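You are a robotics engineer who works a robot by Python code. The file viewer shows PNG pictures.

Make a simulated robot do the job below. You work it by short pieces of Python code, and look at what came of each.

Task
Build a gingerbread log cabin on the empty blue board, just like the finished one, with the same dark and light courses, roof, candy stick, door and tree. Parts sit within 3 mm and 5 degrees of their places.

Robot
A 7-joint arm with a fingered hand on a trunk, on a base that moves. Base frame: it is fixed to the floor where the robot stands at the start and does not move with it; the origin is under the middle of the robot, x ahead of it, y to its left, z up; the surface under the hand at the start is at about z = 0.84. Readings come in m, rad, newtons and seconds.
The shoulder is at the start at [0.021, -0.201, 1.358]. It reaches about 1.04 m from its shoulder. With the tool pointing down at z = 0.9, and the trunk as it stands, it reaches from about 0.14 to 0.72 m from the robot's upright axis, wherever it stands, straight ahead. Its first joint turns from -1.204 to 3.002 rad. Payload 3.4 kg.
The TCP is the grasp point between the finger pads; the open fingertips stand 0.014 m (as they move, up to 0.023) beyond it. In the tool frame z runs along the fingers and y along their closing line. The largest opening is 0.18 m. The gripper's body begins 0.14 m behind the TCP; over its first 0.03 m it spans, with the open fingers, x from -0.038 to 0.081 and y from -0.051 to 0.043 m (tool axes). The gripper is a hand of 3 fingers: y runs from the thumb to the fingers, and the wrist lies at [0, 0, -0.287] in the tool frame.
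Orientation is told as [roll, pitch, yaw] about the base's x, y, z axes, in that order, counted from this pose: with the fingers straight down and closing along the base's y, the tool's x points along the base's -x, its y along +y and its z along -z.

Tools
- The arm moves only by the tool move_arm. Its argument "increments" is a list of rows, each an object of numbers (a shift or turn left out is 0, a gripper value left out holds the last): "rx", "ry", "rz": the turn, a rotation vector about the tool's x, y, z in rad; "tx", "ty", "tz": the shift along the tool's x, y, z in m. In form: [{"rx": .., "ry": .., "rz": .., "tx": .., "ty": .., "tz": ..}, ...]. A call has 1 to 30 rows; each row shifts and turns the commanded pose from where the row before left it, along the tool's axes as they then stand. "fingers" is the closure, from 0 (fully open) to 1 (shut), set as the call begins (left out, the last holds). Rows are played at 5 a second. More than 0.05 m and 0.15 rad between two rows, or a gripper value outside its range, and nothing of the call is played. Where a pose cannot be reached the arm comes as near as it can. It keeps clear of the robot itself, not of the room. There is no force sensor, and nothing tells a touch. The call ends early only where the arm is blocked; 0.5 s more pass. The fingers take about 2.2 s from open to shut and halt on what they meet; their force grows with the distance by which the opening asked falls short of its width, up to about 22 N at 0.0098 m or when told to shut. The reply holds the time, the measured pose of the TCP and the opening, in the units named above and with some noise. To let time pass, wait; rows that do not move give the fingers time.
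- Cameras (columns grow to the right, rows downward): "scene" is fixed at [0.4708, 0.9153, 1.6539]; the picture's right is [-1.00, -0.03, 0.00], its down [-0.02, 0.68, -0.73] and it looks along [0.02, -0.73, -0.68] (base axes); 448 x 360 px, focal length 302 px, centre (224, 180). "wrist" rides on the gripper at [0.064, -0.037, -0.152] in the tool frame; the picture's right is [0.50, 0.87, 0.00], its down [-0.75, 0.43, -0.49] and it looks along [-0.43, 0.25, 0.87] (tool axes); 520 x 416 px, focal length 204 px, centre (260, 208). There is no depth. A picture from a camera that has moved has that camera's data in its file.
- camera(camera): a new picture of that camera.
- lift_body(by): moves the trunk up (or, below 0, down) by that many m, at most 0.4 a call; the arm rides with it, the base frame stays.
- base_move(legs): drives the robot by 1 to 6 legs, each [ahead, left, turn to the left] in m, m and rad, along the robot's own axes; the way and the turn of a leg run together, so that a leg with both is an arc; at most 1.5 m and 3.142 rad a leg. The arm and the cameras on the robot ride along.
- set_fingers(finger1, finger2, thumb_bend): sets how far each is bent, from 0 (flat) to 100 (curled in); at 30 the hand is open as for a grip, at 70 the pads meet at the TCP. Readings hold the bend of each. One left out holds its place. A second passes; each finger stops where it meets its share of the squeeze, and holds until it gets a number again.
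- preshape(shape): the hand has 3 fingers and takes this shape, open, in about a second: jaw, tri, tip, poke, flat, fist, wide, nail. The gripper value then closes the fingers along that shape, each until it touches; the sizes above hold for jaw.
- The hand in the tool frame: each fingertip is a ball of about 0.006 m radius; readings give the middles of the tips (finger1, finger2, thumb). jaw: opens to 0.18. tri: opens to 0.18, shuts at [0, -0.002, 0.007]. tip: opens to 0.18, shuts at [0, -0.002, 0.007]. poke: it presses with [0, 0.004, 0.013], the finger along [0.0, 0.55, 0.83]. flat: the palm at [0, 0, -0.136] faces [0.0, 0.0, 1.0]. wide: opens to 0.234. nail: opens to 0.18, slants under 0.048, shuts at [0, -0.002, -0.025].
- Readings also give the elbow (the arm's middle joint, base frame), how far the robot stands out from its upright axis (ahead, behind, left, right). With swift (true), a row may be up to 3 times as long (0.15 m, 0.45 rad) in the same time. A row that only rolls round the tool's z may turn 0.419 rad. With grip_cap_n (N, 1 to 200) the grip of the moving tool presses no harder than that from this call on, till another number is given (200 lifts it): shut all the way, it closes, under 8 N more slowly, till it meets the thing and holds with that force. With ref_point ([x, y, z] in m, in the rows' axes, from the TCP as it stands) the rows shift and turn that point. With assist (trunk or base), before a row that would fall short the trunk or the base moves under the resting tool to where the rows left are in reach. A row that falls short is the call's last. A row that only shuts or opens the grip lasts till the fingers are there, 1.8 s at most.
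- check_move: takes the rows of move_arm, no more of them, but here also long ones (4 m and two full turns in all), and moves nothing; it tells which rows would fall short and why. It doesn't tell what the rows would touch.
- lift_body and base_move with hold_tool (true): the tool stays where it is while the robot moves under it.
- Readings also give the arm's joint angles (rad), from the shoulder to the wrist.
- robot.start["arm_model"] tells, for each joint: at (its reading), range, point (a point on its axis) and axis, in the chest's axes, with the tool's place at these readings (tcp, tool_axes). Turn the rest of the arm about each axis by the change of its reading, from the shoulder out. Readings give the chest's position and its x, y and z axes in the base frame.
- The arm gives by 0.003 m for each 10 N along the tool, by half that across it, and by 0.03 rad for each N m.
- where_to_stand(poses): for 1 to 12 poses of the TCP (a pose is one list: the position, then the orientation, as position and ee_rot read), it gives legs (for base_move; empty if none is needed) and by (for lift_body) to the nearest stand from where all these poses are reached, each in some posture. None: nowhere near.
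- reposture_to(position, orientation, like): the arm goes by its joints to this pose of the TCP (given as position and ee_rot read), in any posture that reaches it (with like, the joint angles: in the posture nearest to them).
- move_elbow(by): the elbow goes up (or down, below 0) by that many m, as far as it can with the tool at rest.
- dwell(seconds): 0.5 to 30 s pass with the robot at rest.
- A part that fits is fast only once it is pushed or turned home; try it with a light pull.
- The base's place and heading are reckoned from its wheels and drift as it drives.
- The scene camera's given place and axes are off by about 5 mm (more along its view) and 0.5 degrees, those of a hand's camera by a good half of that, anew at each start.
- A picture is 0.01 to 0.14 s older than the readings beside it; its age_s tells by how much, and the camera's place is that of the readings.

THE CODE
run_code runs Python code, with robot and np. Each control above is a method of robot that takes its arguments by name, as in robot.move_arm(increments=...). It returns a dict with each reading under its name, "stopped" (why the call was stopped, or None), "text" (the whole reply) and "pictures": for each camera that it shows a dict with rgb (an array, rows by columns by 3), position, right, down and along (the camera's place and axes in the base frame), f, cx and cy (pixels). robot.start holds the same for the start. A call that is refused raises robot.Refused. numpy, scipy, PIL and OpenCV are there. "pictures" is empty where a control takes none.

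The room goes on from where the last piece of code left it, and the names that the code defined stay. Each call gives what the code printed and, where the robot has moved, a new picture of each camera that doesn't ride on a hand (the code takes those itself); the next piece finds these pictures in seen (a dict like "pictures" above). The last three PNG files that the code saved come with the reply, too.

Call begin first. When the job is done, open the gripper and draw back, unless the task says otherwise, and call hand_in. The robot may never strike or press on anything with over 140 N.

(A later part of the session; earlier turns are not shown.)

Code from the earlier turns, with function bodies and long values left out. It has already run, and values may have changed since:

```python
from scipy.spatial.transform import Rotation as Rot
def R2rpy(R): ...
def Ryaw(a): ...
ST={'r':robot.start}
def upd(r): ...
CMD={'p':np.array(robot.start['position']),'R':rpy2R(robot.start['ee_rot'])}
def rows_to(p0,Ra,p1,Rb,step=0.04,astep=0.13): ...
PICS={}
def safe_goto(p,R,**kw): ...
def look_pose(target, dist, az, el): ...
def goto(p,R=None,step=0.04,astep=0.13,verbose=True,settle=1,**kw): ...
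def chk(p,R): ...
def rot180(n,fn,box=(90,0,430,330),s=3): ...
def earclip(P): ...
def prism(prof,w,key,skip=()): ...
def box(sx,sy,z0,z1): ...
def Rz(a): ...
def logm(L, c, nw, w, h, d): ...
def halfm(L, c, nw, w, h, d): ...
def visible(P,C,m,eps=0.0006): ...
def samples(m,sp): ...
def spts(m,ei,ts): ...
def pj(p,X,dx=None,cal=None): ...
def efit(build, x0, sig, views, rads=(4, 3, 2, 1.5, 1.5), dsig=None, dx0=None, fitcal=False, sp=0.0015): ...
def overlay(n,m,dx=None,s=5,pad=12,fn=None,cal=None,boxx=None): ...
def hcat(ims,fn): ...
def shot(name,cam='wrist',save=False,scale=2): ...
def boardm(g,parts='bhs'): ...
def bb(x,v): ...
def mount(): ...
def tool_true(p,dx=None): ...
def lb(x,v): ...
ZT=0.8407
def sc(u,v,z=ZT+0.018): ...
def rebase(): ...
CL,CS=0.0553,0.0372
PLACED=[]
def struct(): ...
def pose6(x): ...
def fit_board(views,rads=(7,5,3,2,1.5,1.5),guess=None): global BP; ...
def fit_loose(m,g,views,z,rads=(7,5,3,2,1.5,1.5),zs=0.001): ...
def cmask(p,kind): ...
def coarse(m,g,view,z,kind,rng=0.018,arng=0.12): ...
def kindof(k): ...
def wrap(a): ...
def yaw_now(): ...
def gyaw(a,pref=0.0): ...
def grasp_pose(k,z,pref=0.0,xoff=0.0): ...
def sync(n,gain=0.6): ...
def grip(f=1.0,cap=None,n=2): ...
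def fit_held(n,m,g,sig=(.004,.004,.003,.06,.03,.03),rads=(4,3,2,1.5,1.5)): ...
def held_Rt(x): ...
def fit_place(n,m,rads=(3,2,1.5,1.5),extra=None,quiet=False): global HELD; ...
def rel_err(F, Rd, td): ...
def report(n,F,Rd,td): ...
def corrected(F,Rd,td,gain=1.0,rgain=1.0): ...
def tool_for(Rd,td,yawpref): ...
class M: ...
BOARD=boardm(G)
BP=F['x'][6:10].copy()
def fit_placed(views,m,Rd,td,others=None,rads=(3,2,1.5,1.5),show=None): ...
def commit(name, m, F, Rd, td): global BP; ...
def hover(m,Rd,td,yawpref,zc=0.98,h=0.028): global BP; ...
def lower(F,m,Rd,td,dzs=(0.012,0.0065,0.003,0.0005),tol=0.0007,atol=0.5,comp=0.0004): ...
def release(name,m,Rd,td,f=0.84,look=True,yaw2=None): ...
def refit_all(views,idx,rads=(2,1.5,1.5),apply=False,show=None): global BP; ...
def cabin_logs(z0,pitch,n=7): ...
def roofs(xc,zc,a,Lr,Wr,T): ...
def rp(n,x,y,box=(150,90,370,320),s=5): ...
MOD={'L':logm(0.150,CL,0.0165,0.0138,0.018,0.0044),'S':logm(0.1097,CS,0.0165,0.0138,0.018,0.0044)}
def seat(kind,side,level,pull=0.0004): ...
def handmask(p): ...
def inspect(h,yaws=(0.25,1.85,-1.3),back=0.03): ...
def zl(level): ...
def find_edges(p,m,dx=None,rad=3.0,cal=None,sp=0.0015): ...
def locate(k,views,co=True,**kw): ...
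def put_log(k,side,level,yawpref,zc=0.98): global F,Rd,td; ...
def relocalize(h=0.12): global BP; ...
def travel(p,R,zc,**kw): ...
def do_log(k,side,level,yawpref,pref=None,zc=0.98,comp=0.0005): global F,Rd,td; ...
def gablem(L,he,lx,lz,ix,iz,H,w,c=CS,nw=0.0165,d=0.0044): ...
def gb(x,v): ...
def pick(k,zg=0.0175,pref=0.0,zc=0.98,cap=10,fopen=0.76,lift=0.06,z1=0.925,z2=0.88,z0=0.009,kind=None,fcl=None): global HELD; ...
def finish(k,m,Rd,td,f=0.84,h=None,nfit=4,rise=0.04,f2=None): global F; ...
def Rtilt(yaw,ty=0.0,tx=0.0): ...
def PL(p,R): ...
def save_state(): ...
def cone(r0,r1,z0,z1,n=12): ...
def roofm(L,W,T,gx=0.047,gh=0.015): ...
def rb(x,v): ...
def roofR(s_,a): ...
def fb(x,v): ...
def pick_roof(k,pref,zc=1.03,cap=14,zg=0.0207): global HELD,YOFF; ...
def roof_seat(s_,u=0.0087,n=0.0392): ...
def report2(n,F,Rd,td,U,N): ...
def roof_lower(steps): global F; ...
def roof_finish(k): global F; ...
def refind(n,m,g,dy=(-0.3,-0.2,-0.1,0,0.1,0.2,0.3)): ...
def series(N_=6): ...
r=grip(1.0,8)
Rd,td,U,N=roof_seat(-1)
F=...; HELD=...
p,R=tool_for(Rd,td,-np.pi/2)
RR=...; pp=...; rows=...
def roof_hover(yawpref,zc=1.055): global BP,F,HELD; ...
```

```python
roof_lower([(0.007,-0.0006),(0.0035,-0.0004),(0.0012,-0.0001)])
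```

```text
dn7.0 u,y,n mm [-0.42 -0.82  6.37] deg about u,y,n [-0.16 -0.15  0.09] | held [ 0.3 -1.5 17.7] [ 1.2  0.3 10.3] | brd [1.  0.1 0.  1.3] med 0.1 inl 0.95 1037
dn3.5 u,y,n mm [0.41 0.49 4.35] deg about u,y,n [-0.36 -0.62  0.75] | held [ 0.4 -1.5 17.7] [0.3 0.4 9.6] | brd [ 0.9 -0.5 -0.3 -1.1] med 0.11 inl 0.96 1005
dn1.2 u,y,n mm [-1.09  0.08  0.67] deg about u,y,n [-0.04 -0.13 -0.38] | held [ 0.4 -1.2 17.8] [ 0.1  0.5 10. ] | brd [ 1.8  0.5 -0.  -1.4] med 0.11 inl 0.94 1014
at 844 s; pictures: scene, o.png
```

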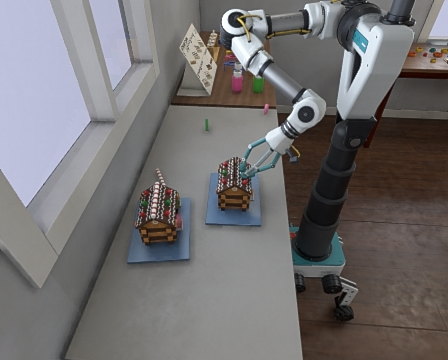

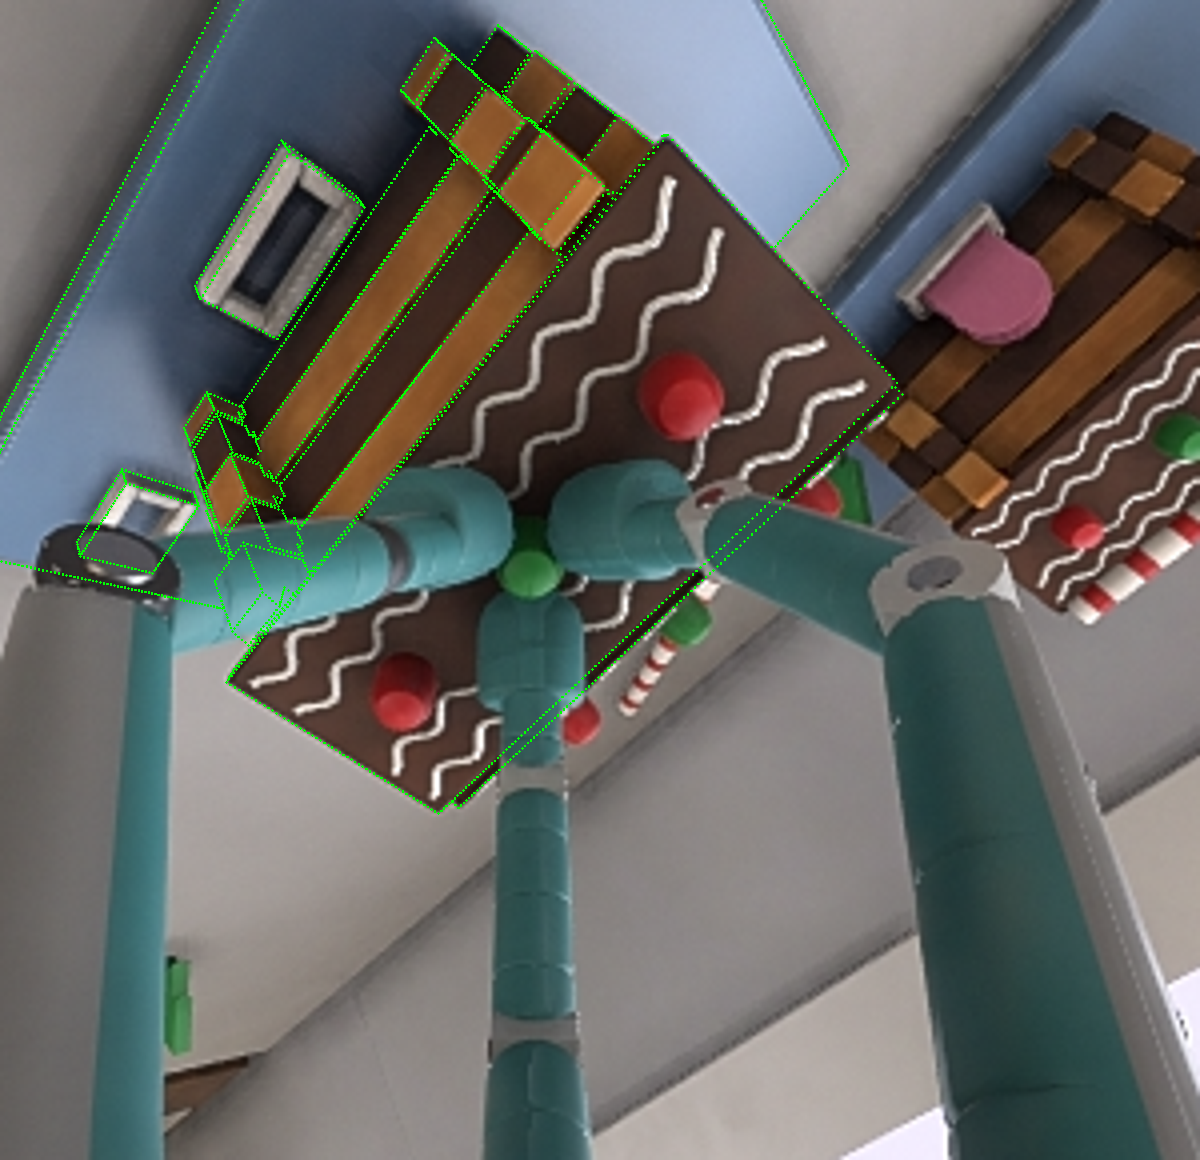

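```python
goto(CMD['p']+Rz(BP[3])@U*0.0007,settle=4,verbose=False); shot('p3'); F=fit_place('p3',MOD['R']); report2('p3',F,Rd,td,U,N)
iv=roof_finish('R2'); F=refit_all(iv,[12,13,14,15,16,17],apply=True); save_state()
```

```text
p3 u,y,n mm [-0.05  0.03  0.75] deg about u,y,n [-0.23 -0.27 -0.58] | held [ 0.4 -1.4 17.7] [-0.   0.6 10.2] | brd [ 1.8  0.3  0.5 -1.8] med 0.11 inl 0.95 1011
['r0'] placed off mm [-1.33 -0.37 -0.48] deg [ 0.34 -0.36 -0.07] | brd [ 1.8  0.4  0.4 -1.9] med 0.11 inl 0.96 989
['r1'] placed off mm [-1.38 -0.3  -0.37] deg [ 0.42 -0.49  0.07] | brd [ 0.9 -0.6 -0.3 -0.3] med 0.11 inl 0.98 1129
['i0', 'i1', 'r1'] placed off mm [-0.89 -0.4  -0.72] deg [ 0.16 -0.06 -0.34] | brd [ 1.8  0.3 -0.  -1.8] med 0.1 inl 0.98 3276
u,y,n [ 1.1409 -0.3968 -0.0858] at [-31.5491  -0.3968 105.296 ]
board [ 2.1  0.8 -0.2 -1.6] med 0.09 inl 0.94
  LL1 at [37.21  0.19 68.59] chg [ 0.01  0.17 -0.01] deg [-0.05 -0.    0.1 ] yaw 89.87
  LL2 at [-38.01   0.19  68.6 ] chg [-0.04  0.13  0.  ] deg [ 0.06 -0.   -0.02] yaw 89.61
  G1 at [-1.28 55.35 78.8 ] chg [-0.22 -0.01 -0.1 ] deg [ 0.01  0.22 -0.34] yaw -0.49
  G2 at [ -2.07 -54.94  78.69] chg [-1.02 -0.04 -0.21] deg [ 0.03 -0.03 -0.1 ] yaw -0.36
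  R1 at [ 27.56   0.1  105.15] chg [-1.16  0.15 -0.31] deg [-0.46  0.27  0.98] yaw 90.71
  R2 at [-31.86  -0.3  105.27] chg [-0.31  0.09 -0.02] deg [ 0.15 -0.07  0.05] yaw 89.71
at 855 s; pictures: scene, o.png
```

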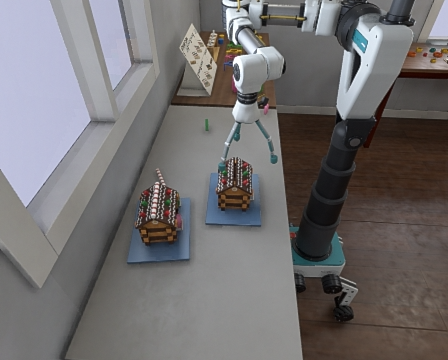

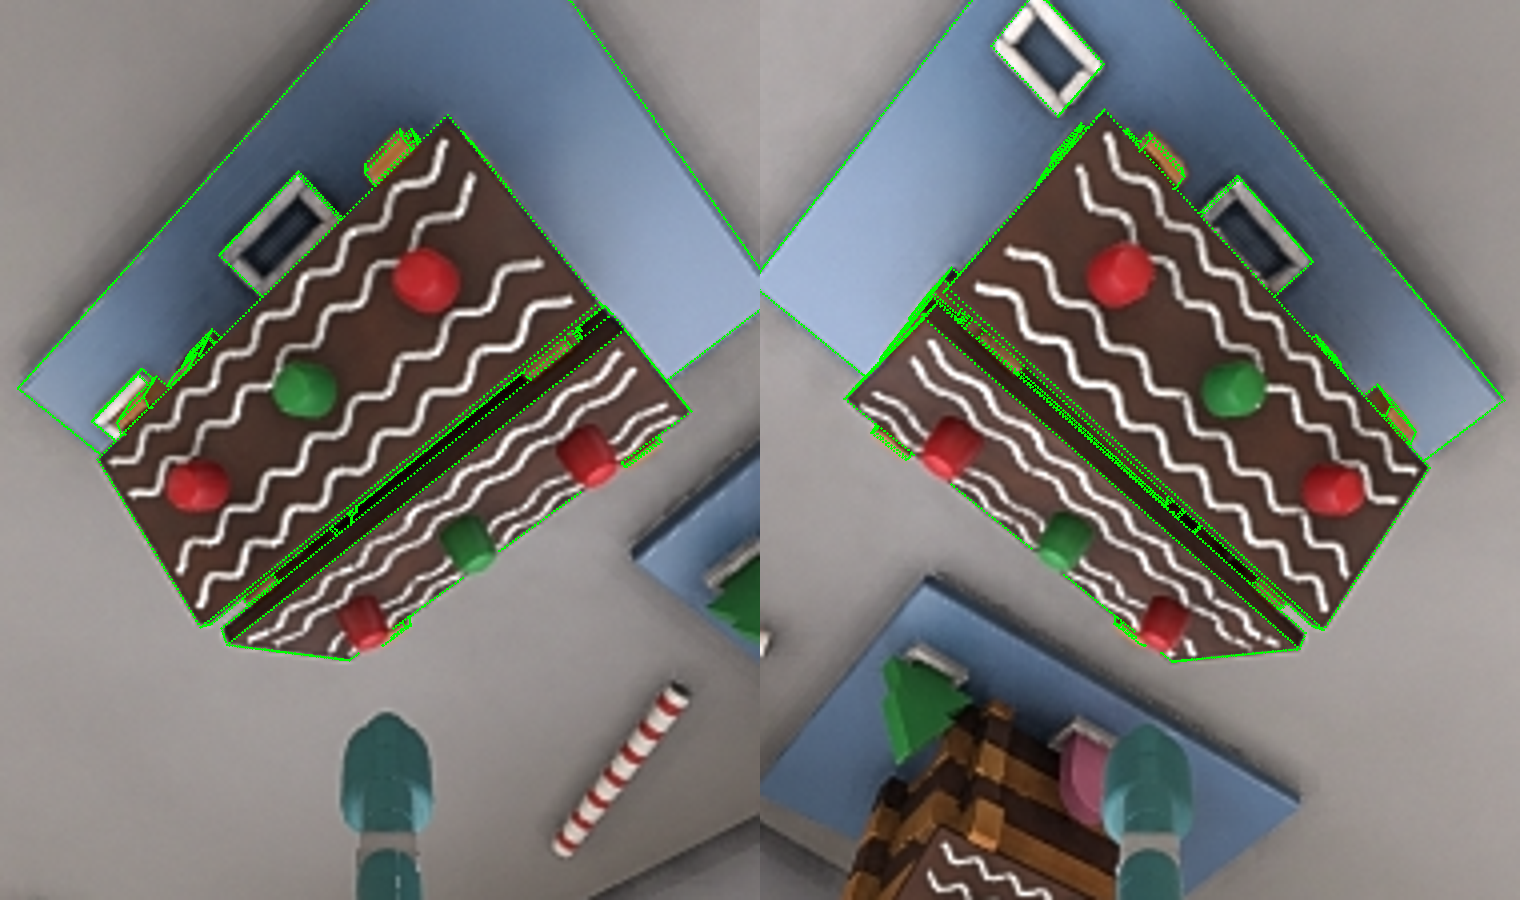

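```python
from scipy.spatial import cKDTree
def surf(m,sp=0.004):
    out=[]
    for a,b,c in m.V[m.T]:
        n=int(max(np.linalg.norm(b-a),np.linalg.norm(c-a),np.linalg.norm(c-b))/sp)+1
        u,v=np.meshgrid(np.linspace(0,1,n+1),np.linspace(0,1,n+1)); k=u+v<=1.0001
        out.append(a+np.outer(u[k],b-a)+np.outer(v[k],c-a))
    return np.vstack(out)
FIN=fb(np.r_[0.7015,0.2953,0.8546,0.1074,0.0102,0.01,0.08,0.0301,0.107,0.611,0],0).tf(np.eye(3),[0.006,0.002,0])
FINP=surf(FIN,0.006)
def obst(): return cKDTree(np.vstack([surf(struct().tf(Rz(BP[3]),BP[:3]),0.005),FINP]))
def hand_pts(p,R,tips=None):
    tips=np.array(ST['r']['fingertips'] if tips is None else tips); P=[];rad=[]
    for t in tips:
        r=np.linalg.norm(t[:2]); d=np.r_[t[:2]/r,0]; b=d*0.035+[0,0,-0.14]; k=d*max(0.07,0.5*(0.035+r)+0.02)+[0,0,-0.062]
        for s_ in np.linspace(0,1,8): P+=[b+(k-b)*s_,k+(t-k)*s_]; rad+=[0.013,0.007 if s_==1 else 0.011]
    for z in np.linspace(-0.15,-0.33,6): P.append([0,0,z]); rad.append(0.052)
    P.append([0.068,-0.04,-0.16]); rad.append(0.022)
    return p+np.array(P)@R.T,np.array(rad)
def clearance(p,R,tips=None,T=None):
    P,rad=hand_pts(p,R,tips); T=T or OB
    return min((T.query(P)[0]-rad).min(),(P[:,2]-rad-ZT).min())
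def path_clear(p,R,tips=None):
    rv=Rot.from_matrix(CMD['R'].T@R).as_rotvec()
    return min(clearance(CMD['p']+(p-CMD['p'])*s_,CMD['R']@Rot.from_rotvec(rv*s_).as_matrix(),tips) for s_ in np.linspace(0,1,15))
OB=obst()
tg=np.r_[BP[:2],0.92]
VIEWS={'v0':(tg+[0,-0.05,0],0.26,1.57,0.95),'v1':(tg+[-0.02,-0.03,0],0.28,0.8,0.9),'v2':(tg+[0.02,-0.03,0],0.28,2.3,0.85),'v3':(tg+[0,0.05,0],0.26,-1.57,0.8),'v4':(tg+[-0.02,0.03,0],0.28,-0.8,0.8)}
for k,v in VIEWS.items():
    p,R=look_pose(*v); print(k,p,round(clearance(p,R),3),chk(p,R)[:250].split('\n')[0])
```

```text
v0 [0.4655 0.0199 0.9646] 0.011 every row is in reach
v1 [0.3803 0.0531 0.981 ] 0.026 would fall short: row 2 (row 2: joint 4 at its end (1 is at the shoulder); short by 0.041 m and 0.157 rad; another posture of the arm reaches the last pose; with assist the robot looks for a place from which the rows are in reach)
v2 [0.5459 0.0528 0.9856] 0.027 every row is in reach
v3 [0.4656 0.273  0.9761] 0.009 every row is in reach
v4 [0.385  0.2428 0.9901] 0.024 every row is in reach
at 855 s; pictures: scene
```

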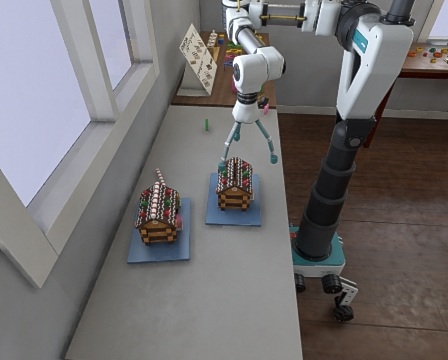

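```python
def cgoto(p,R,minc=0.018,**kw):
    p=np.array(p,float); c=path_clear(p,R)
    if c<minc: raise RuntimeError('clearance %.3f'%c)
    t=chk(p,R)
    if not t.startswith('every row'): raise RuntimeError(t)
    return goto(p,R,verbose=False,**kw)
def view(name,v,zc=1.075):
    p,R=look_pose(*v)
    if CMD['p'][2]<zc-0.002: cgoto(np.r_[CMD['p'][:2],zc],CMD['R'],settle=0)
    a0,a1=yaw_now(),R2rpy(R)[2]; q=np.r_[p[:2],max(zc,p[2])]
    if abs(a1-a0)>2.4: cgoto((CMD['p']+q)/2,Ryaw((a0+a1)/2),settle=0)
    cgoto(q,R,settle=0); cgoto(p,R,settle=4,step=0.03); shot(name); sync(name,0.8)
VIEWS={'v0':(tg+[0,-0.05,0],0.29,1.57,0.9),'v2':(tg+[0.02,-0.03,0],0.29,2.3,0.85),'v4':(tg+[-0.02,0.03,0],0.29,-0.7,0.8),'v3':(tg+[0,0.05,0],0.29,-1.57,0.8)}
for k,v in VIEWS.items(): view(k,v)
F=refit_all(list(VIEWS),list(range(8,18)),rads=(3,2,1.5,1.5),apply=True)
hcat([overlay(v,F['m'],F['dx'][i],s=6,boxx=(195,150,325,290)) for i,v in enumerate(VIEWS) if i<2],'o1.png');hcat([overlay(v,F['m'],F['dx'][i],s=6,boxx=(195,150,325,290)) for i,v in enumerate(VIEWS) if i>=2],'o2.png');
```

```text
board [ 0.6 -1.1  0.2 -0.6] med 0.12 inl 0.95
  LD2 at [37.07  0.26 49.54] chg [-0.65  0.22  0.54] deg [-0.15 -0.33  0.08] yaw 89.56
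  LD1 at [-37.17   0.47  49.03] chg [-0.4   0.32  0.03] deg [-0.01 -0.04  0.15] yaw 89.59
  SD3 at [-0.19 55.54 59.43] chg [-0.21 -0.24  0.63] deg [ 0.45 -0.21  0.01] yaw 0.1
  SD4 at [ -0.99 -55.    59.29] chg [-0.69 -0.17  0.49] deg [-0.57  0.04 -0.28] yaw -0.04
  LL1 at [36.37 -0.19 69.06] chg [-0.84 -0.38  0.46] deg [-0.17  0.04 -0.26] yaw 89.62
  LL2 at [-38.19   0.47  68.97] chg [-0.18  0.28  0.37] deg [0.16 0.12 0.1 ] yaw 89.71
  G1 at [-1.08 55.64 78.66] chg [ 0.19  0.29 -0.24] deg [ 0.1  -0.07  0.01] yaw -0.47
  G2 at [ -1.67 -54.89  78.52] chg [ 0.4   0.05 -0.38] deg [-0.05  0.17 -0.  ] yaw -0.36
  R1 at [ 27.82   0.35 106.19] chg [0.25 0.25 0.73] deg [ 0.5   0.55 -0.26] yaw 90.44
  R2 at [-31.92  -0.32 105.28] chg [-0.06 -0.02 -0.02] deg [-0.15  0.05  0.02] yaw 89.74
at 878 s; pictures: scene, o1.png, o2.png
```

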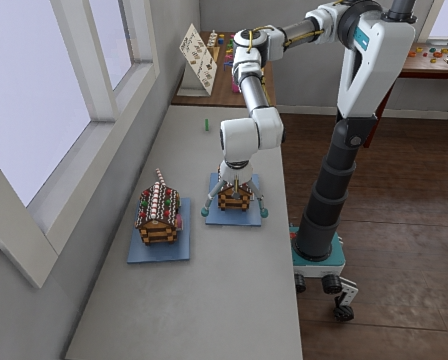

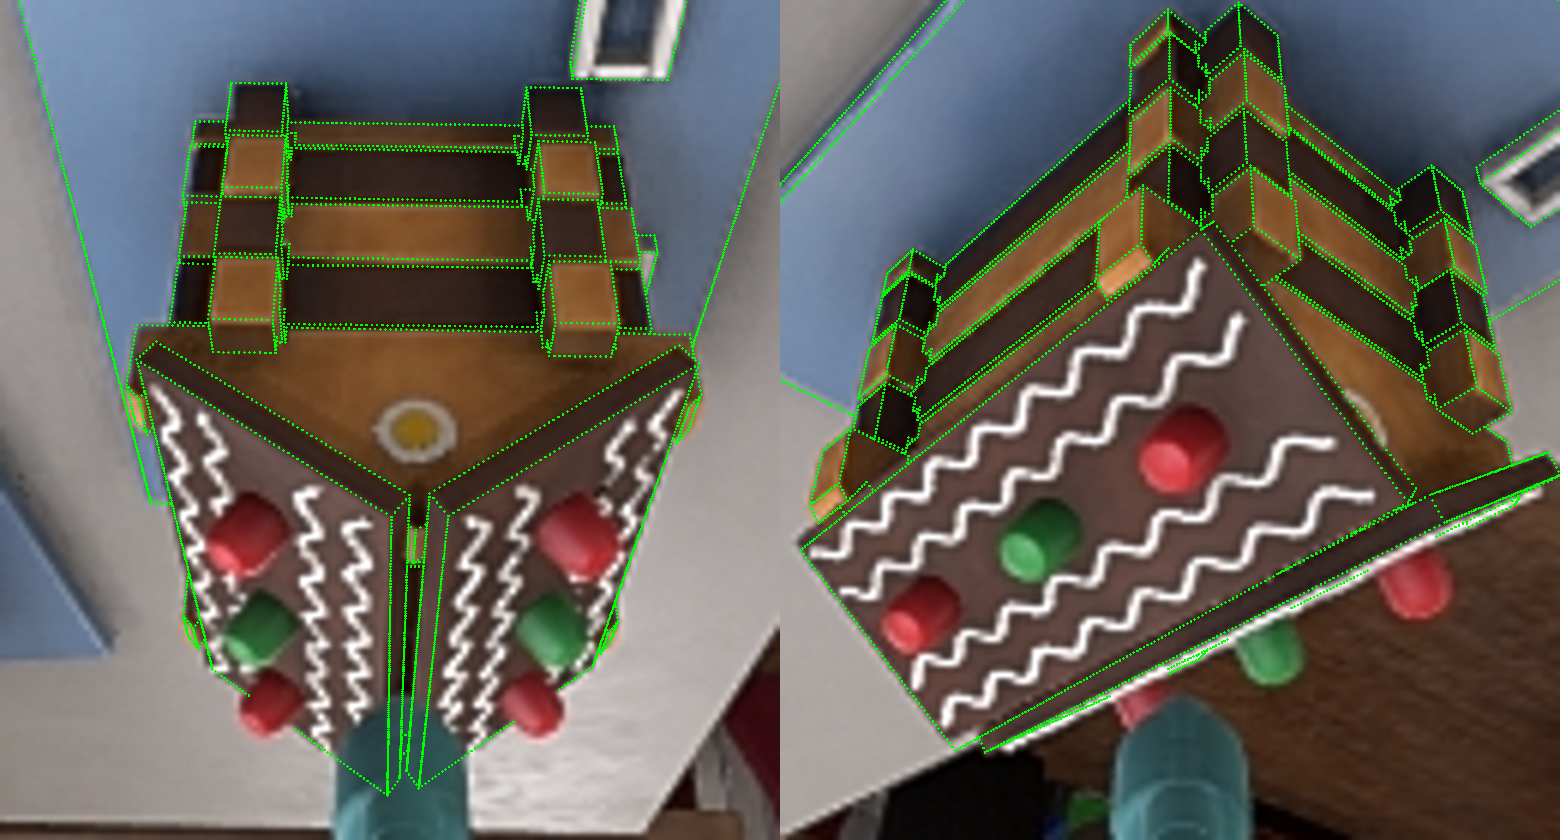

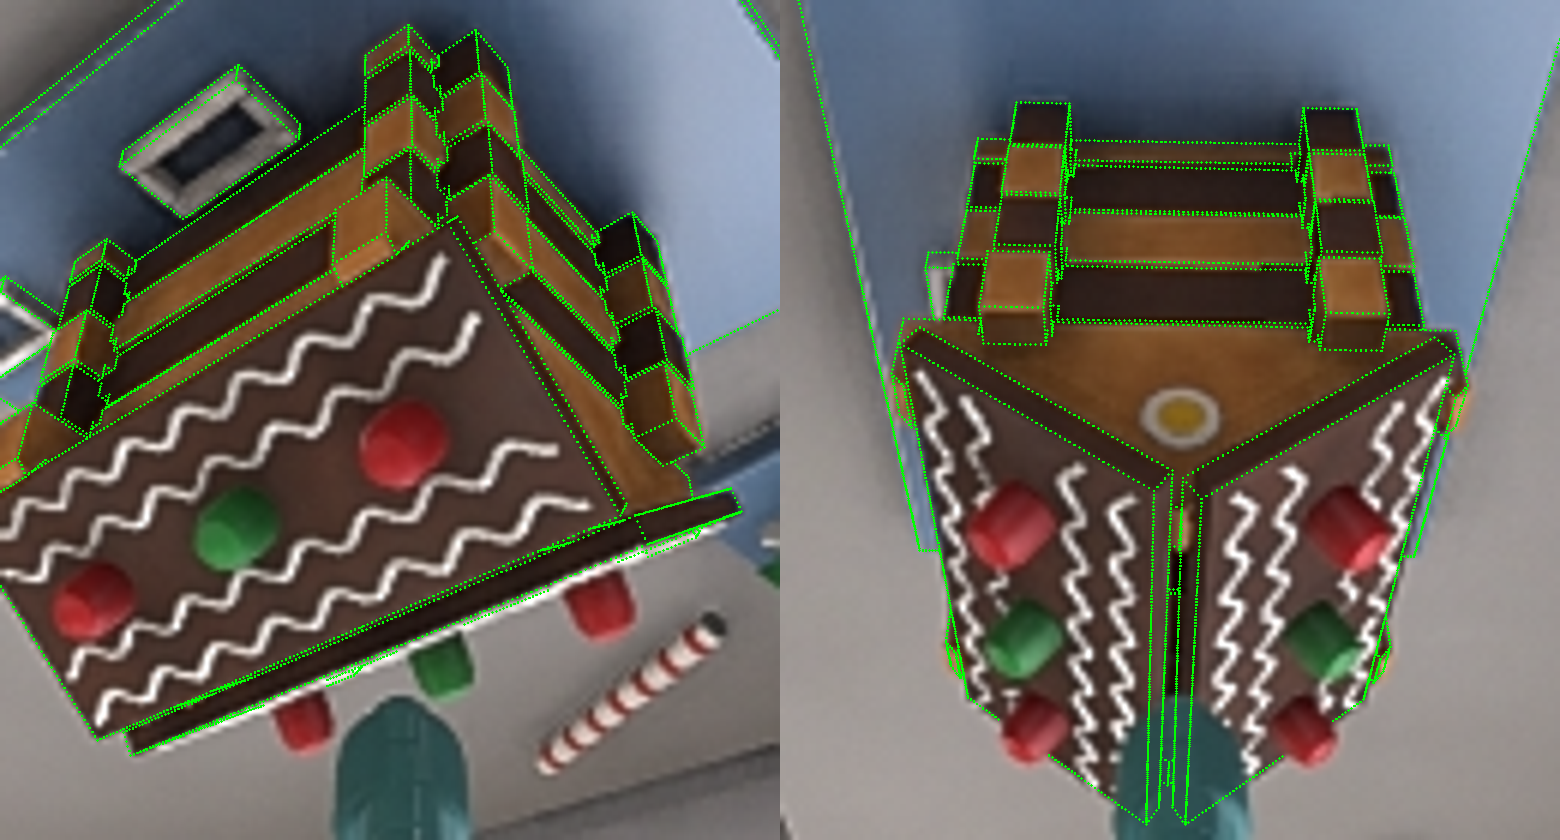

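```python
cgoto(np.r_[CMD['p'][:2],1.075],CMD['R']); Rp=Rtilt(-np.pi/2,-np.radians(25))
cgoto([0.40,0.22,1.075],Rp)
r=upd(robot.preshape(shape='poke')); print(r['text'])
upd(robot.dwell(seconds=1)); shot('k0',save=True)
for y in(0.055,-0.055):
    c=BP[:3]+Rz(BP[3])@[-0.0645,y,0.078]; p=c-[0.006,0,0]-Rp@[0,0.004,0.007]
    print(p,clearance(p,Rp),chk(p,Rp)[:250].split('\n')[0])
```

```text
clock: 883.1
position: [0.3997, 0.2183, 1.0756]
ee_rot: [0.433, -0.002, -1.571]
width: 0.0002
shape: poke
bend: [74.0, 75.0, 70.0]
fingertips: [[0.012, 0.0072, -0.0401], [-0.0126, 0.0075, -0.0442], [0.0007, 0.0006, 0.0082]]
joint angles: [1.716, -0.138, -1.805, 2.255, 1.23, -1.613, 2.424]
elbow: [0.4665, -0.0842, 1.4224]
trunk travel left (down, up): [-0.481, 0.061]
robot x, y, heading: [0.0701, 0.0308, 0.003]
stands out: [0.478, 0.289, 0.274, 0.269]
chest position: [0.0702, 0.0274, 1.3746]
chest axes: [[1.0, 0.0057, -0.0045], [-0.0057, 1.0, 0.001], [0.0045, -0.0009, 1.0]]
[0.3896 0.2047 0.9371] 0.002728274091388239 every row is in reach
[0.3886 0.0948 0.9371] 0.0020182020311383655 every row is in reach
at 884 s; pictures: scene, k0.png
```

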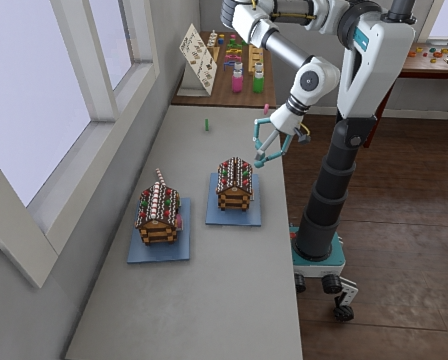

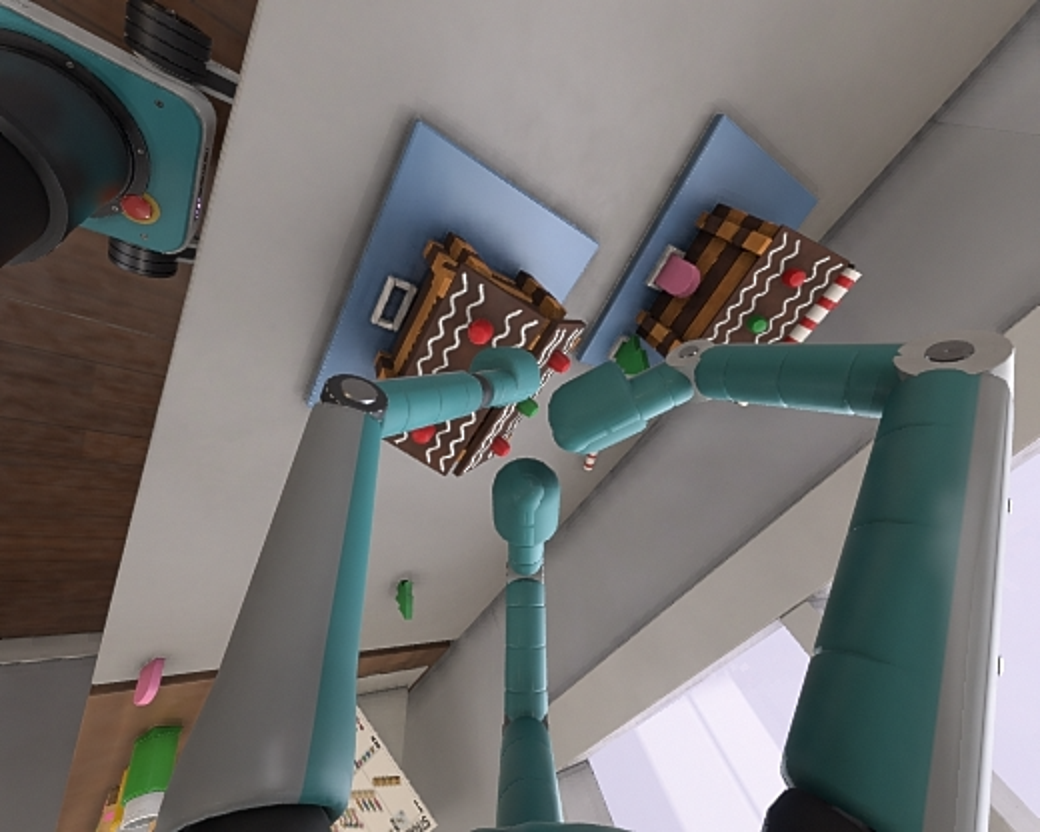

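```python
def sheared(a1,a2,b1,b2):
    m=BOARD
    for i,(n,mm,R,t) in enumerate(PLACED):
        q=mm.tf(R,t); w=(q.V[:,1]+CL)/(2*CL)
        f=1.0 if i>=14 else None
        sh=(a1*w+a2*(1-w)) if i>=14 else (b1*w+b2*(1-w))*t[2]/0.069
        q.V[:,0]+=sh; m=m+q
    return m
def top_shift(n,g=(0,0,0,0),rads=(3,2,1.5,1.5)):
    F=efit(lambda x,v:sheared(*x[6:]).tf(*pose6(x[:6])),np.r_[BP,0,0,g],[.004,.004,.001,.01,.002,.002]+[.002]*4,[n],rads=rads)
    x=F['x']; Rb,tb=pose6(x[:6]); pt,Rt=tool_true(PICS[n]); F['tip']=Rb.T@(pt+Rt@TIP-tb); F['m']=sheared(*x[6:]).tf(Rb,tb)
    print('tip',(F['tip']*1000).round(2),'top shift left,right',(x[6:8]*1000).round(2),'logs',(x[8:]*1000).round(2),'med',round(F['med'],2),'inl',round(F['inl'],2),F['n'])
    return F
TIP=np.array([0.0003,0.0006,0.008])
def tip_to(c): return BP[:3]+Rz(BP[3])@np.array(c)-Rp@TIP
cgoto(tip_to([-0.10,-0.055,0.19]),Rp); cgoto(tip_to([-0.10,-0.055,0.078]),Rp,minc=0.012,settle=4)
shot('k1'); sync('k1',0.9); F=top_shift('k1',rads=(5,3,2,1.5,1.5)); BP=F['x'][:4].copy()
goto(CMD['p']+Rz(BP[3])@(np.array([-0.0765,-0.055,0.078])-F['tip']),step=0.008,settle=4,verbose=False)
shot('k1'); F=top_shift('k1'); overlay('k1',F['m'],s=5,fn='o.png',boxx=(170,90,400,290));
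```

```text
Traceback (most recent call last):
  File "code90", line 17, in <module>
    cgoto(tip_to([-0.10,-0.055,0.19]),Rp); cgoto(tip_to([-0.10,-0.055,0.078]),Rp,minc=0.012,settle=4)
    ~~~~~^^^^^^^^^^^^^^^^^^^^^^^^^^^^^^^^
  File "code88", line 6, in cgoto
    if not t.startswith('every row'): raise RuntimeError(t)
                                      ^^^^^^^^^^^^^^^^^^^^^
RuntimeError: would fall short: row 2 (row 2: joint 4 at its end (1 is at the shoulder); short by 0.04 m and 0.0 rad; another posture of the arm reaches the last pose; with assist the robot looks for a place from which the rows are in reach)
fingertips at the last pose, as now bent (base frame): [[0.35, 0.108, 1.098], [0.35, 0.08, 1.098], [0.365, 0.094, 1.046]]
at 884 s; pictures: scene
```

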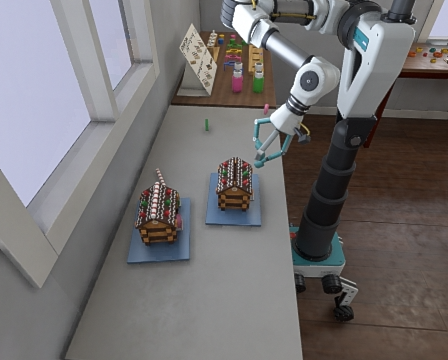

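```python
cgoto(tip_to([-0.10,0.055,0.19]),Rp); cgoto(tip_to([-0.10,0.055,0.078]),Rp,minc=0.012,settle=4)
shot('k1'); sync('k1',0.9); F=top_shift('k1',rads=(5,3,2,1.5,1.5)); BP=F['x'][:4].copy()
print(chk(tip_to([-0.09,-0.055,0.078]),Rp)[:200])
goto(CMD['p']+Rz(BP[3])@(np.array([-0.0765,0.0555,0.078])-F['tip']),step=0.008,settle=4,verbose=False)
shot('k1'); F=top_shift('k1'); overlay('k1',F['m'],s=5,fn='o.png',boxx=(150,110,400,310));
```

```text
tip [-97.98  54.37  78.29] top shift left,right [0.5  0.29] logs [0.1  0.25] med 0.1 inl 0.98 1010
every row is in reach
fingertips at the last pose, as now bent (base frame): [[0.359, 0.108, 0.986], [0.359, 0.08, 0.986], [0.374, 0.095, 0.934]]
tip [-75.87  55.42  78.08] top shift left,right [-0.08  0.17] logs [-0.15  0.25] med 0.11 inl 0.97 1103
at 888 s; pictures: scene, o.png
```

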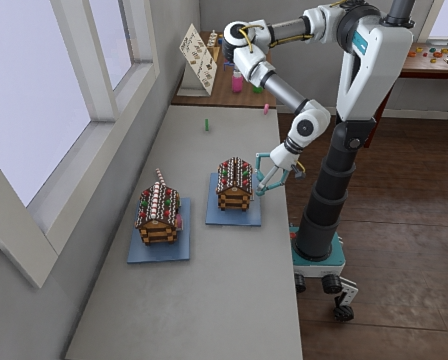

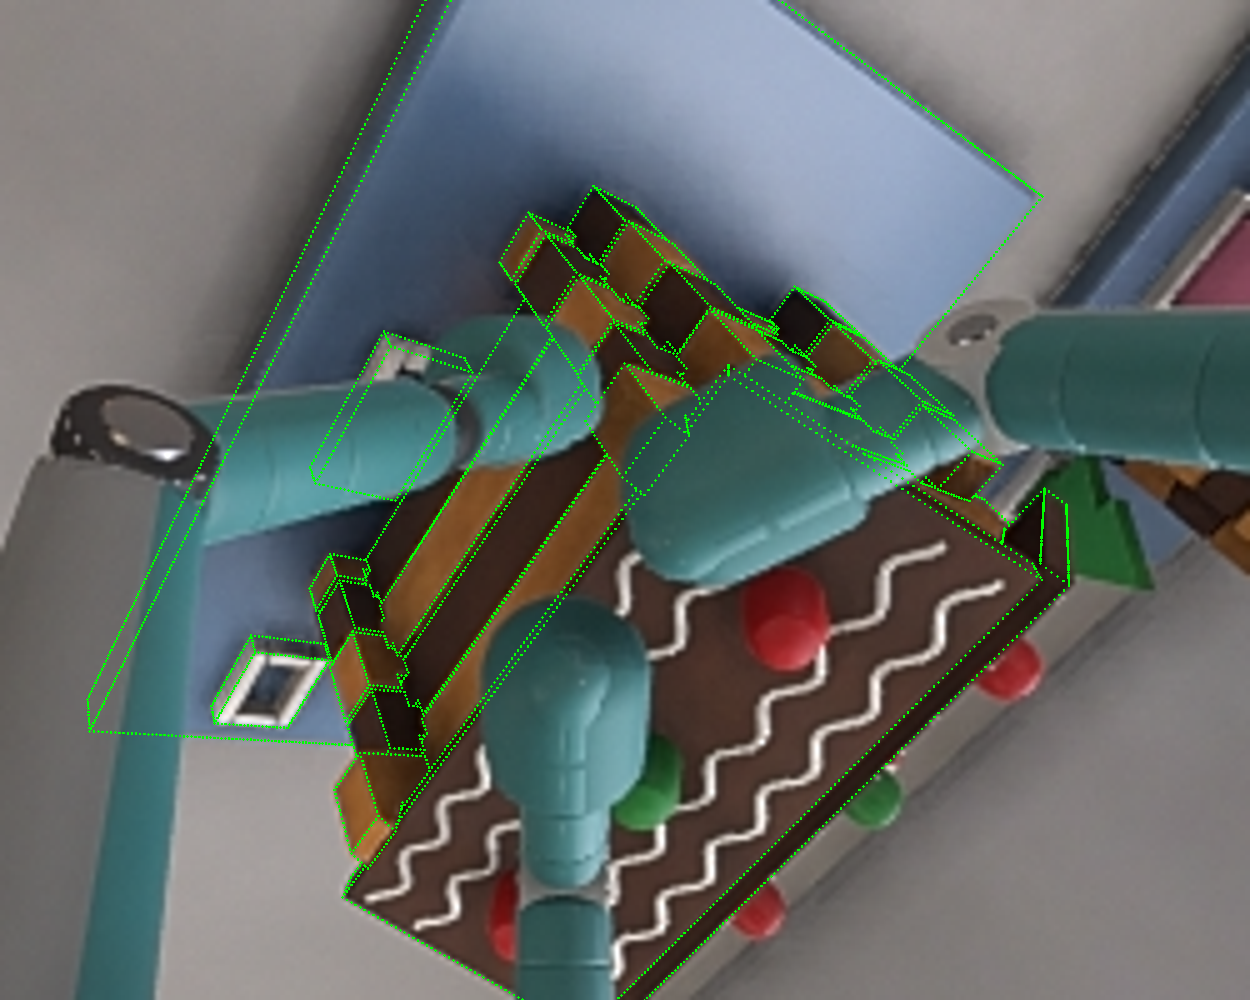

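```python
def nudge(side,want,ymax=-0.0655):
    global F
    j=6 if side>0 else 7; g=F['x'][6:].copy(); base=g[j-6]
    for it in range(16):
        x=F['tip'][0]; moved=F['x'][j]-base
        if moved>want-0.0003 or x>ymax: break
        st=0.002 if x<-0.0745 else 0.0007
        goto(CMD['p']+Rz(BP[3])@[st,0,0],settle=4,verbose=False)
        shot('k1'); F=top_shift('k1',g=F['x'][6:])
    goto(CMD['p']+Rz(BP[3])@[-0.008,0,0],settle=4,step=0.004,verbose=False); shot('k1'); F=top_shift('k1',g=F['x'][6:])
nudge(1,0.0014)
```

```text
tip [-73.48  54.98  78.14] top shift left,right [0.03 0.29] logs [-0.07  0.24] med 0.11 inl 0.97 1117
tip [-72.91  54.6   78.48] top shift left,right [0.58 0.34] logs [0.03 0.32] med 0.11 inl 0.95 1119
tip [-72.9   54.6   78.43] top shift left,right [0.4  0.33] logs [0.07 0.35] med 0.11 inl 0.95 1119
tip [-71.75  54.66  77.63] top shift left,right [0.41 0.49] logs [0.26 0.47] med 0.11 inl 0.95 1128
tip [-70.74  54.66  77.82] top shift left,right [0.32 0.17] logs [0.03 0.33] med 0.1 inl 0.96 1134
tip [-70.92  55.75  78.09] top shift left,right [0.22 0.22] logs [0.03 0.24] med 0.11 inl 0.96 1143
tip [-70.38  55.11  77.99] top shift left,right [ 0.54 -0.  ] logs [0.11 0.03] med 0.12 inl 0.97 1141
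tip [-69.63  55.21  77.93] top shift left,right [0.31 0.21] logs [0.01 0.18] med 0.12 inl 0.96 1135
tip [-68.72  55.38  77.6 ] top shift left,right [0.45 0.18] logs [-0.04  0.22] med 0.12 inl 0.95 1137
tip [-68.63  55.36  77.66] top shift left,right [0.46 0.19] logs [-0.1   0.25] med 0.11 inl 0.96 1134
tip [-67.67  55.42  76.88] top shift left,right [0.63 0.3 ] logs [0.25 0.37] med 0.12 inl 0.95 1133
tip [-66.74  55.44  77.27] top shift left,right [1.52 0.75] logs [0.18 0.49] med 0.11 inl 0.97 1130
tip [-74.69  55.23  78.08] top shift left,right [1.32 0.59] logs [0.03 0.23] med 0.11 inl 0.96 1109
at 903 s; pictures: scene
```

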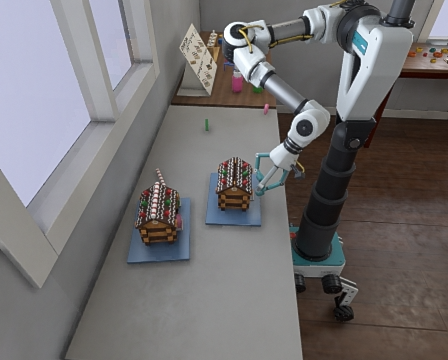

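```python
goto(CMD['p']+Rz(BP[3])@[-0.014,0,0],verbose=False)
r=safe_goto(CMD['p']+Rz(BP[3])@[0,-0.110,0],Rp,step=0.02,settle=4); assert r is not None
shot('k1'); sync('k1',0.8); F=top_shift('k1',g=F['x'][6:],rads=(5,3,2,1.5,1.5))
goto(CMD['p']+Rz(BP[3])@(np.array([-0.075,-0.055,0.078])-F['tip']),step=0.006,settle=4,verbose=False)
shot('k1'); F=top_shift('k1',g=F['x'][6:])
nudge(-1,0.0019,ymax=-0.0668); overlay('k1',F['m'],s=5,fn='o.png',boxx=(170,40,420,290));
```

```text
at [0.3715 0.0955 0.9393] err mm [-0.4  0.8 -1.1] rot err [-0.11  0.19 -0.01] w 0.0002
tip [-88.66 -54.99  77.95] top shift left,right [0.87 1.35] logs [0.48 0.04] med 0.13 inl 0.97 1059
tip [-74.46 -54.75  77.72] top shift left,right [0.82 1.33] logs [0.47 0.18] med 0.15 inl 0.94 1100
tip [-74.67 -54.69  78.25] top shift left,right [0.85 1.34] logs [0.52 0.39] med 0.13 inl 0.94 1100
tip [-72.24 -54.68  77.62] top shift left,right [0.86 1.18] logs [0.52 0.31] med 0.14 inl 0.93 1106
tip [-71.09 -54.72  78.08] top shift left,right [0.89 1.34] logs [0.51 0.4 ] med 0.15 inl 0.94 1106
tip [-71.22 -54.72  78.05] top shift left,right [0.91 1.18] logs [0.52 0.1 ] med 0.14 inl 0.95 1108
tip [-70.16 -54.63  78.34] top shift left,right [0.9 1.3] logs [0.49 0.11] med 0.14 inl 0.94 1109
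tip [-69.41 -54.74  77.95] top shift left,right [0.99 1.18] logs [0.58 0.17] med 0.15 inl 0.95 1103
tip [-68.36 -53.77  78.1 ] top shift left,right [1.22 1.31] logs [0.62 0.27] med 0.15 inl 0.94 1109
tip [-68.42 -53.73  78.26] top shift left,right [1.42 1.52] logs [0.43 0.66] med 0.14 inl 0.92 1112
tip [-67.67 -54.6   77.26] top shift left,right [1.51 1.59] logs [0.52 0.13] med 0.12 inl 0.92 1101
tip [-66.84 -54.41  77.83] top shift left,right [2.12 3.01] logs [0.85 0.97] med 0.15 inl 0.92 1099
tip [-74.5  -53.84  78.23] top shift left,right [2.   3.24] logs [0.74 1.21] med 0.13 inl 0.93 1094
at 919 s; pictures: scene, o.png
```

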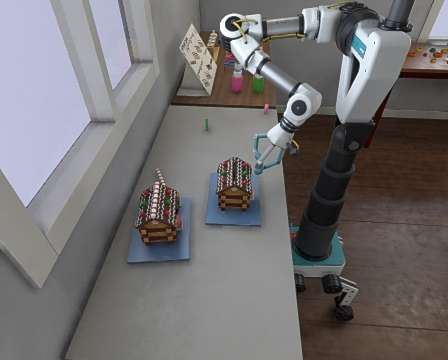

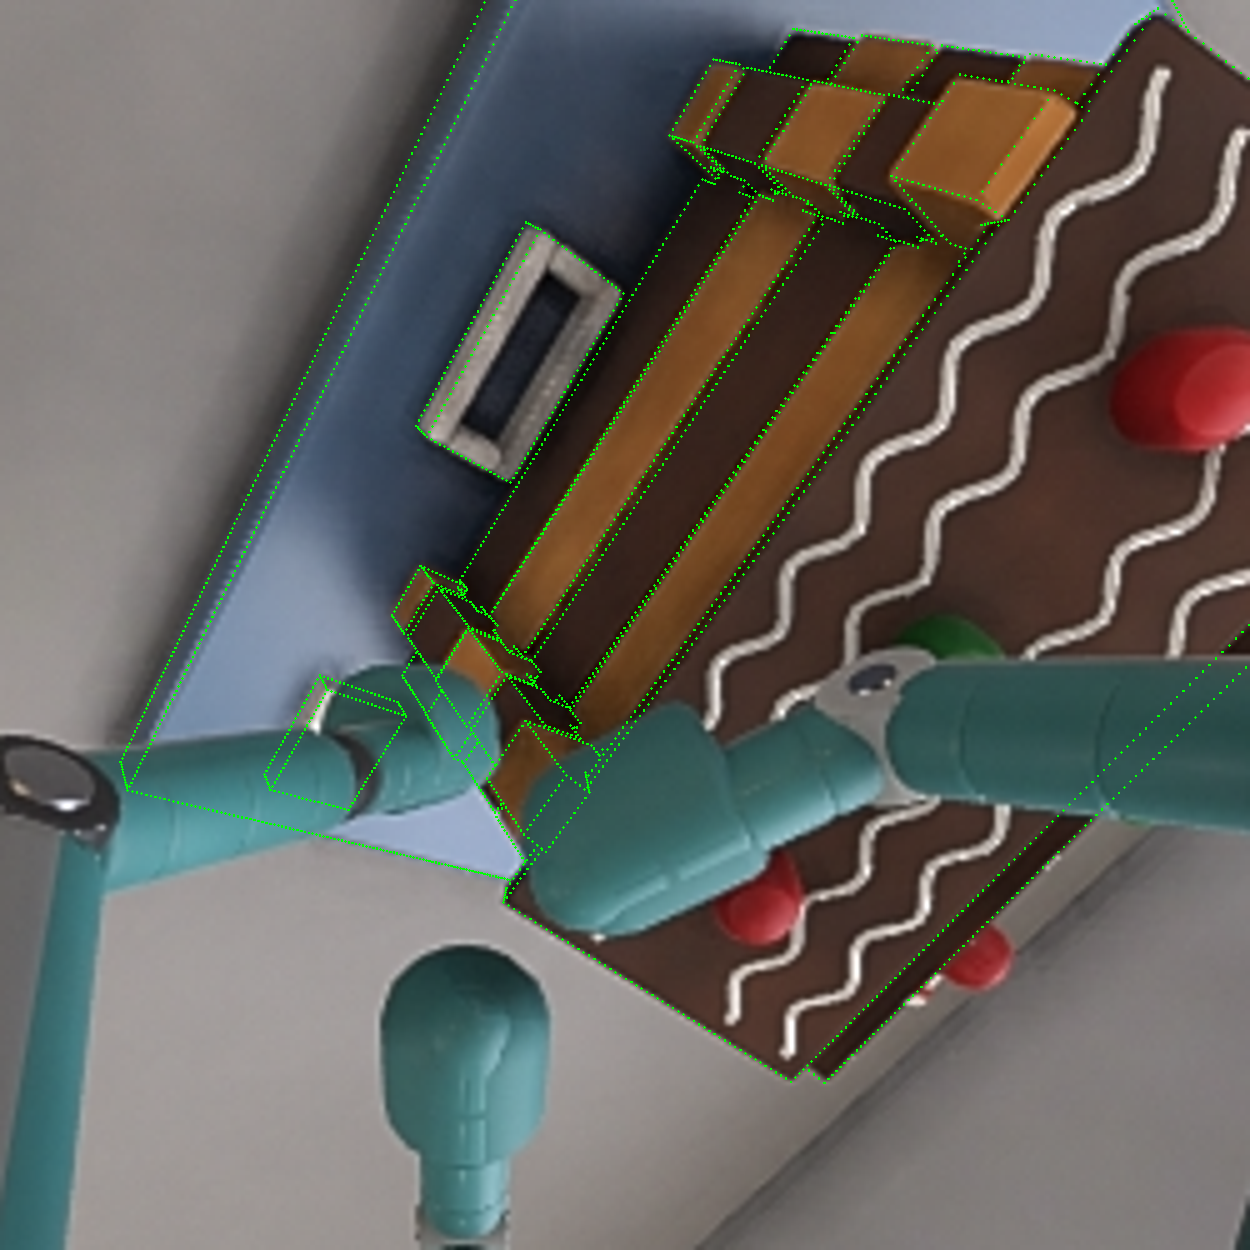

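```python
sh=F['x'][6:].copy()
goto(CMD['p']+[-0.015,0,0],verbose=False); safe_goto(CMD['p']+[0,0.11,0],Rp,step=0.03,verbose=False); cgoto([0.39,0.22,1.075],Rp,minc=0.005)
upd(robot.preshape(shape='jaw')); upd(robot.dwell(seconds=0.5))
for i in range(14,18):
    n,m,R,t=PLACED[i]; t[0]+=0.002 if i!=15 else 0.0026
cgoto([0.44,0.22,1.075],Ryaw(-1.57)); OB=obst()
for k in ['v3','v4','v0','v2']: view(k,VIEWS[k])
F=refit_all(list(VIEWS),list(range(8,18)),rads=(3,2,1.5,1.5),apply=True)
hcat([overlay(v,F['m'],F['dx'][i],s=6,boxx=(195,150,325,290)) for i,v in enumerate(VIEWS) if i in(0,3)],'o1.png');
```

```text
Traceback (most recent call last):
  File "code94", line 8, in <module>
    for k in ['v3','v4','v0','v2']: view(k,VIEWS[k])
                                    ~~~~^^^^^^^^^^^^
  File "code88", line 13, in view
    cgoto(q,R,settle=0); cgoto(p,R,settle=4,step=0.03); shot(name); sync(name,0.8)
    ~~~~~^^^^^^^^^^^^^^
  File "code88", line 6, in cgoto
    if not t.startswith('every row'): raise RuntimeError(t)
                                      ^^^^^^^^^^^^^^^^^^^^^
RuntimeError: would fall short: row 5, 6, 7, 8 (row 5: joint 3, 4 at its end (1 is at the shoulder); short by 0.012 m and 0.087 rad; another posture of the arm reaches the last pose; with assist the robot looks for a place from which the rows are in reach)
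fingertips at the last pose, as now bent (base frame): [[0.383, -0.043, 1.05], [0.466, 0.092, 1.105], [0.549, -0.042, 1.05]]
at 935 s; pictures: scene
```

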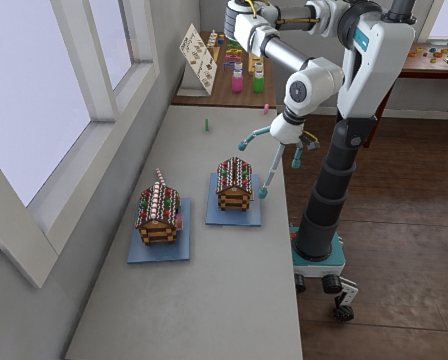

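```python
cgoto([0.5,0.12,1.075],Ryaw(0.3)); print(ST['r']['joint angles'],ST['r']['elbow'])
r=upd(robot.move_elbow(by=-0.07)); print(r['joint angles'],r['elbow'],r['position']); rebase()
for k in ['v2','v0']: view(k,VIEWS[k])
F=refit_all(list(VIEWS),list(range(8,18)),rads=(3,2,1.5,1.5),apply=True)
hcat([overlay(v,F['m'],F['dx'][i],s=6,boxx=(195,150,325,290)) for i,v in enumerate(VIEWS) if i in(0,3)],'o1.png');
```

```text
[1.604, 0.283, -1.618, 2.044, 1.574, -1.522, -0.11] [0.4693, -0.2486, 1.3818]
[1.424, 0.272, -1.436, 2.044, 1.48, -1.717, -0.117] [0.4651, -0.2391, 1.3159] [0.5004, 0.1198, 1.074]
board [ 0.4  0.1 -0.9 -2.8] med 0.12 inl 0.95
  LD2 at [37.19  0.2  49.42] chg [ 0.12 -0.06  0.42] deg [-0.13 -0.08  0.16] yaw 89.72
  LD1 at [-36.9    0.5   49.28] chg [0.26 0.03 0.28] deg [-0.07  0.15  0.04] yaw 89.63
  SD3 at [-0.08 55.54 59.36] chg [ 0.11 -0.    0.56] deg [ 0.46 -0.11 -0.33] yaw -0.23
  SD4 at [ -0.51 -54.89  59.27] chg [0.49 0.11 0.47] deg [-0.62 -0.15  0.1 ] yaw 0.07
  LL1 at [37.28  0.28 69.08] chg [0.91 0.47 0.48] deg [-0.16  0.    0.72] yaw 90.33
  LL2 at [-37.26   0.56  68.59] chg [ 0.93  0.09 -0.01] deg [-0.15  0.03  0.47] yaw 90.17
  G1 at [ 0.25 55.69 78.67] chg [-0.67  0.05 -0.23] deg [0.07 0.08 0.42] yaw -0.05
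  G2 at [  0.89 -54.9   78.5 ] chg [-0.04 -0.01 -0.4 ] deg [-0.05  0.    0.52] yaw 0.15
  R1 at [ 28.22   0.79 107.04] chg [-1.59  0.44  1.58] deg [0.05 0.17 0.05] yaw 90.49
  R2 at [-29.89  -0.49 105.11] chg [ 0.04 -0.17 -0.18] deg [-0.17  0.03  0.51] yaw 90.25
at 949 s; pictures: scene, o1.png
```

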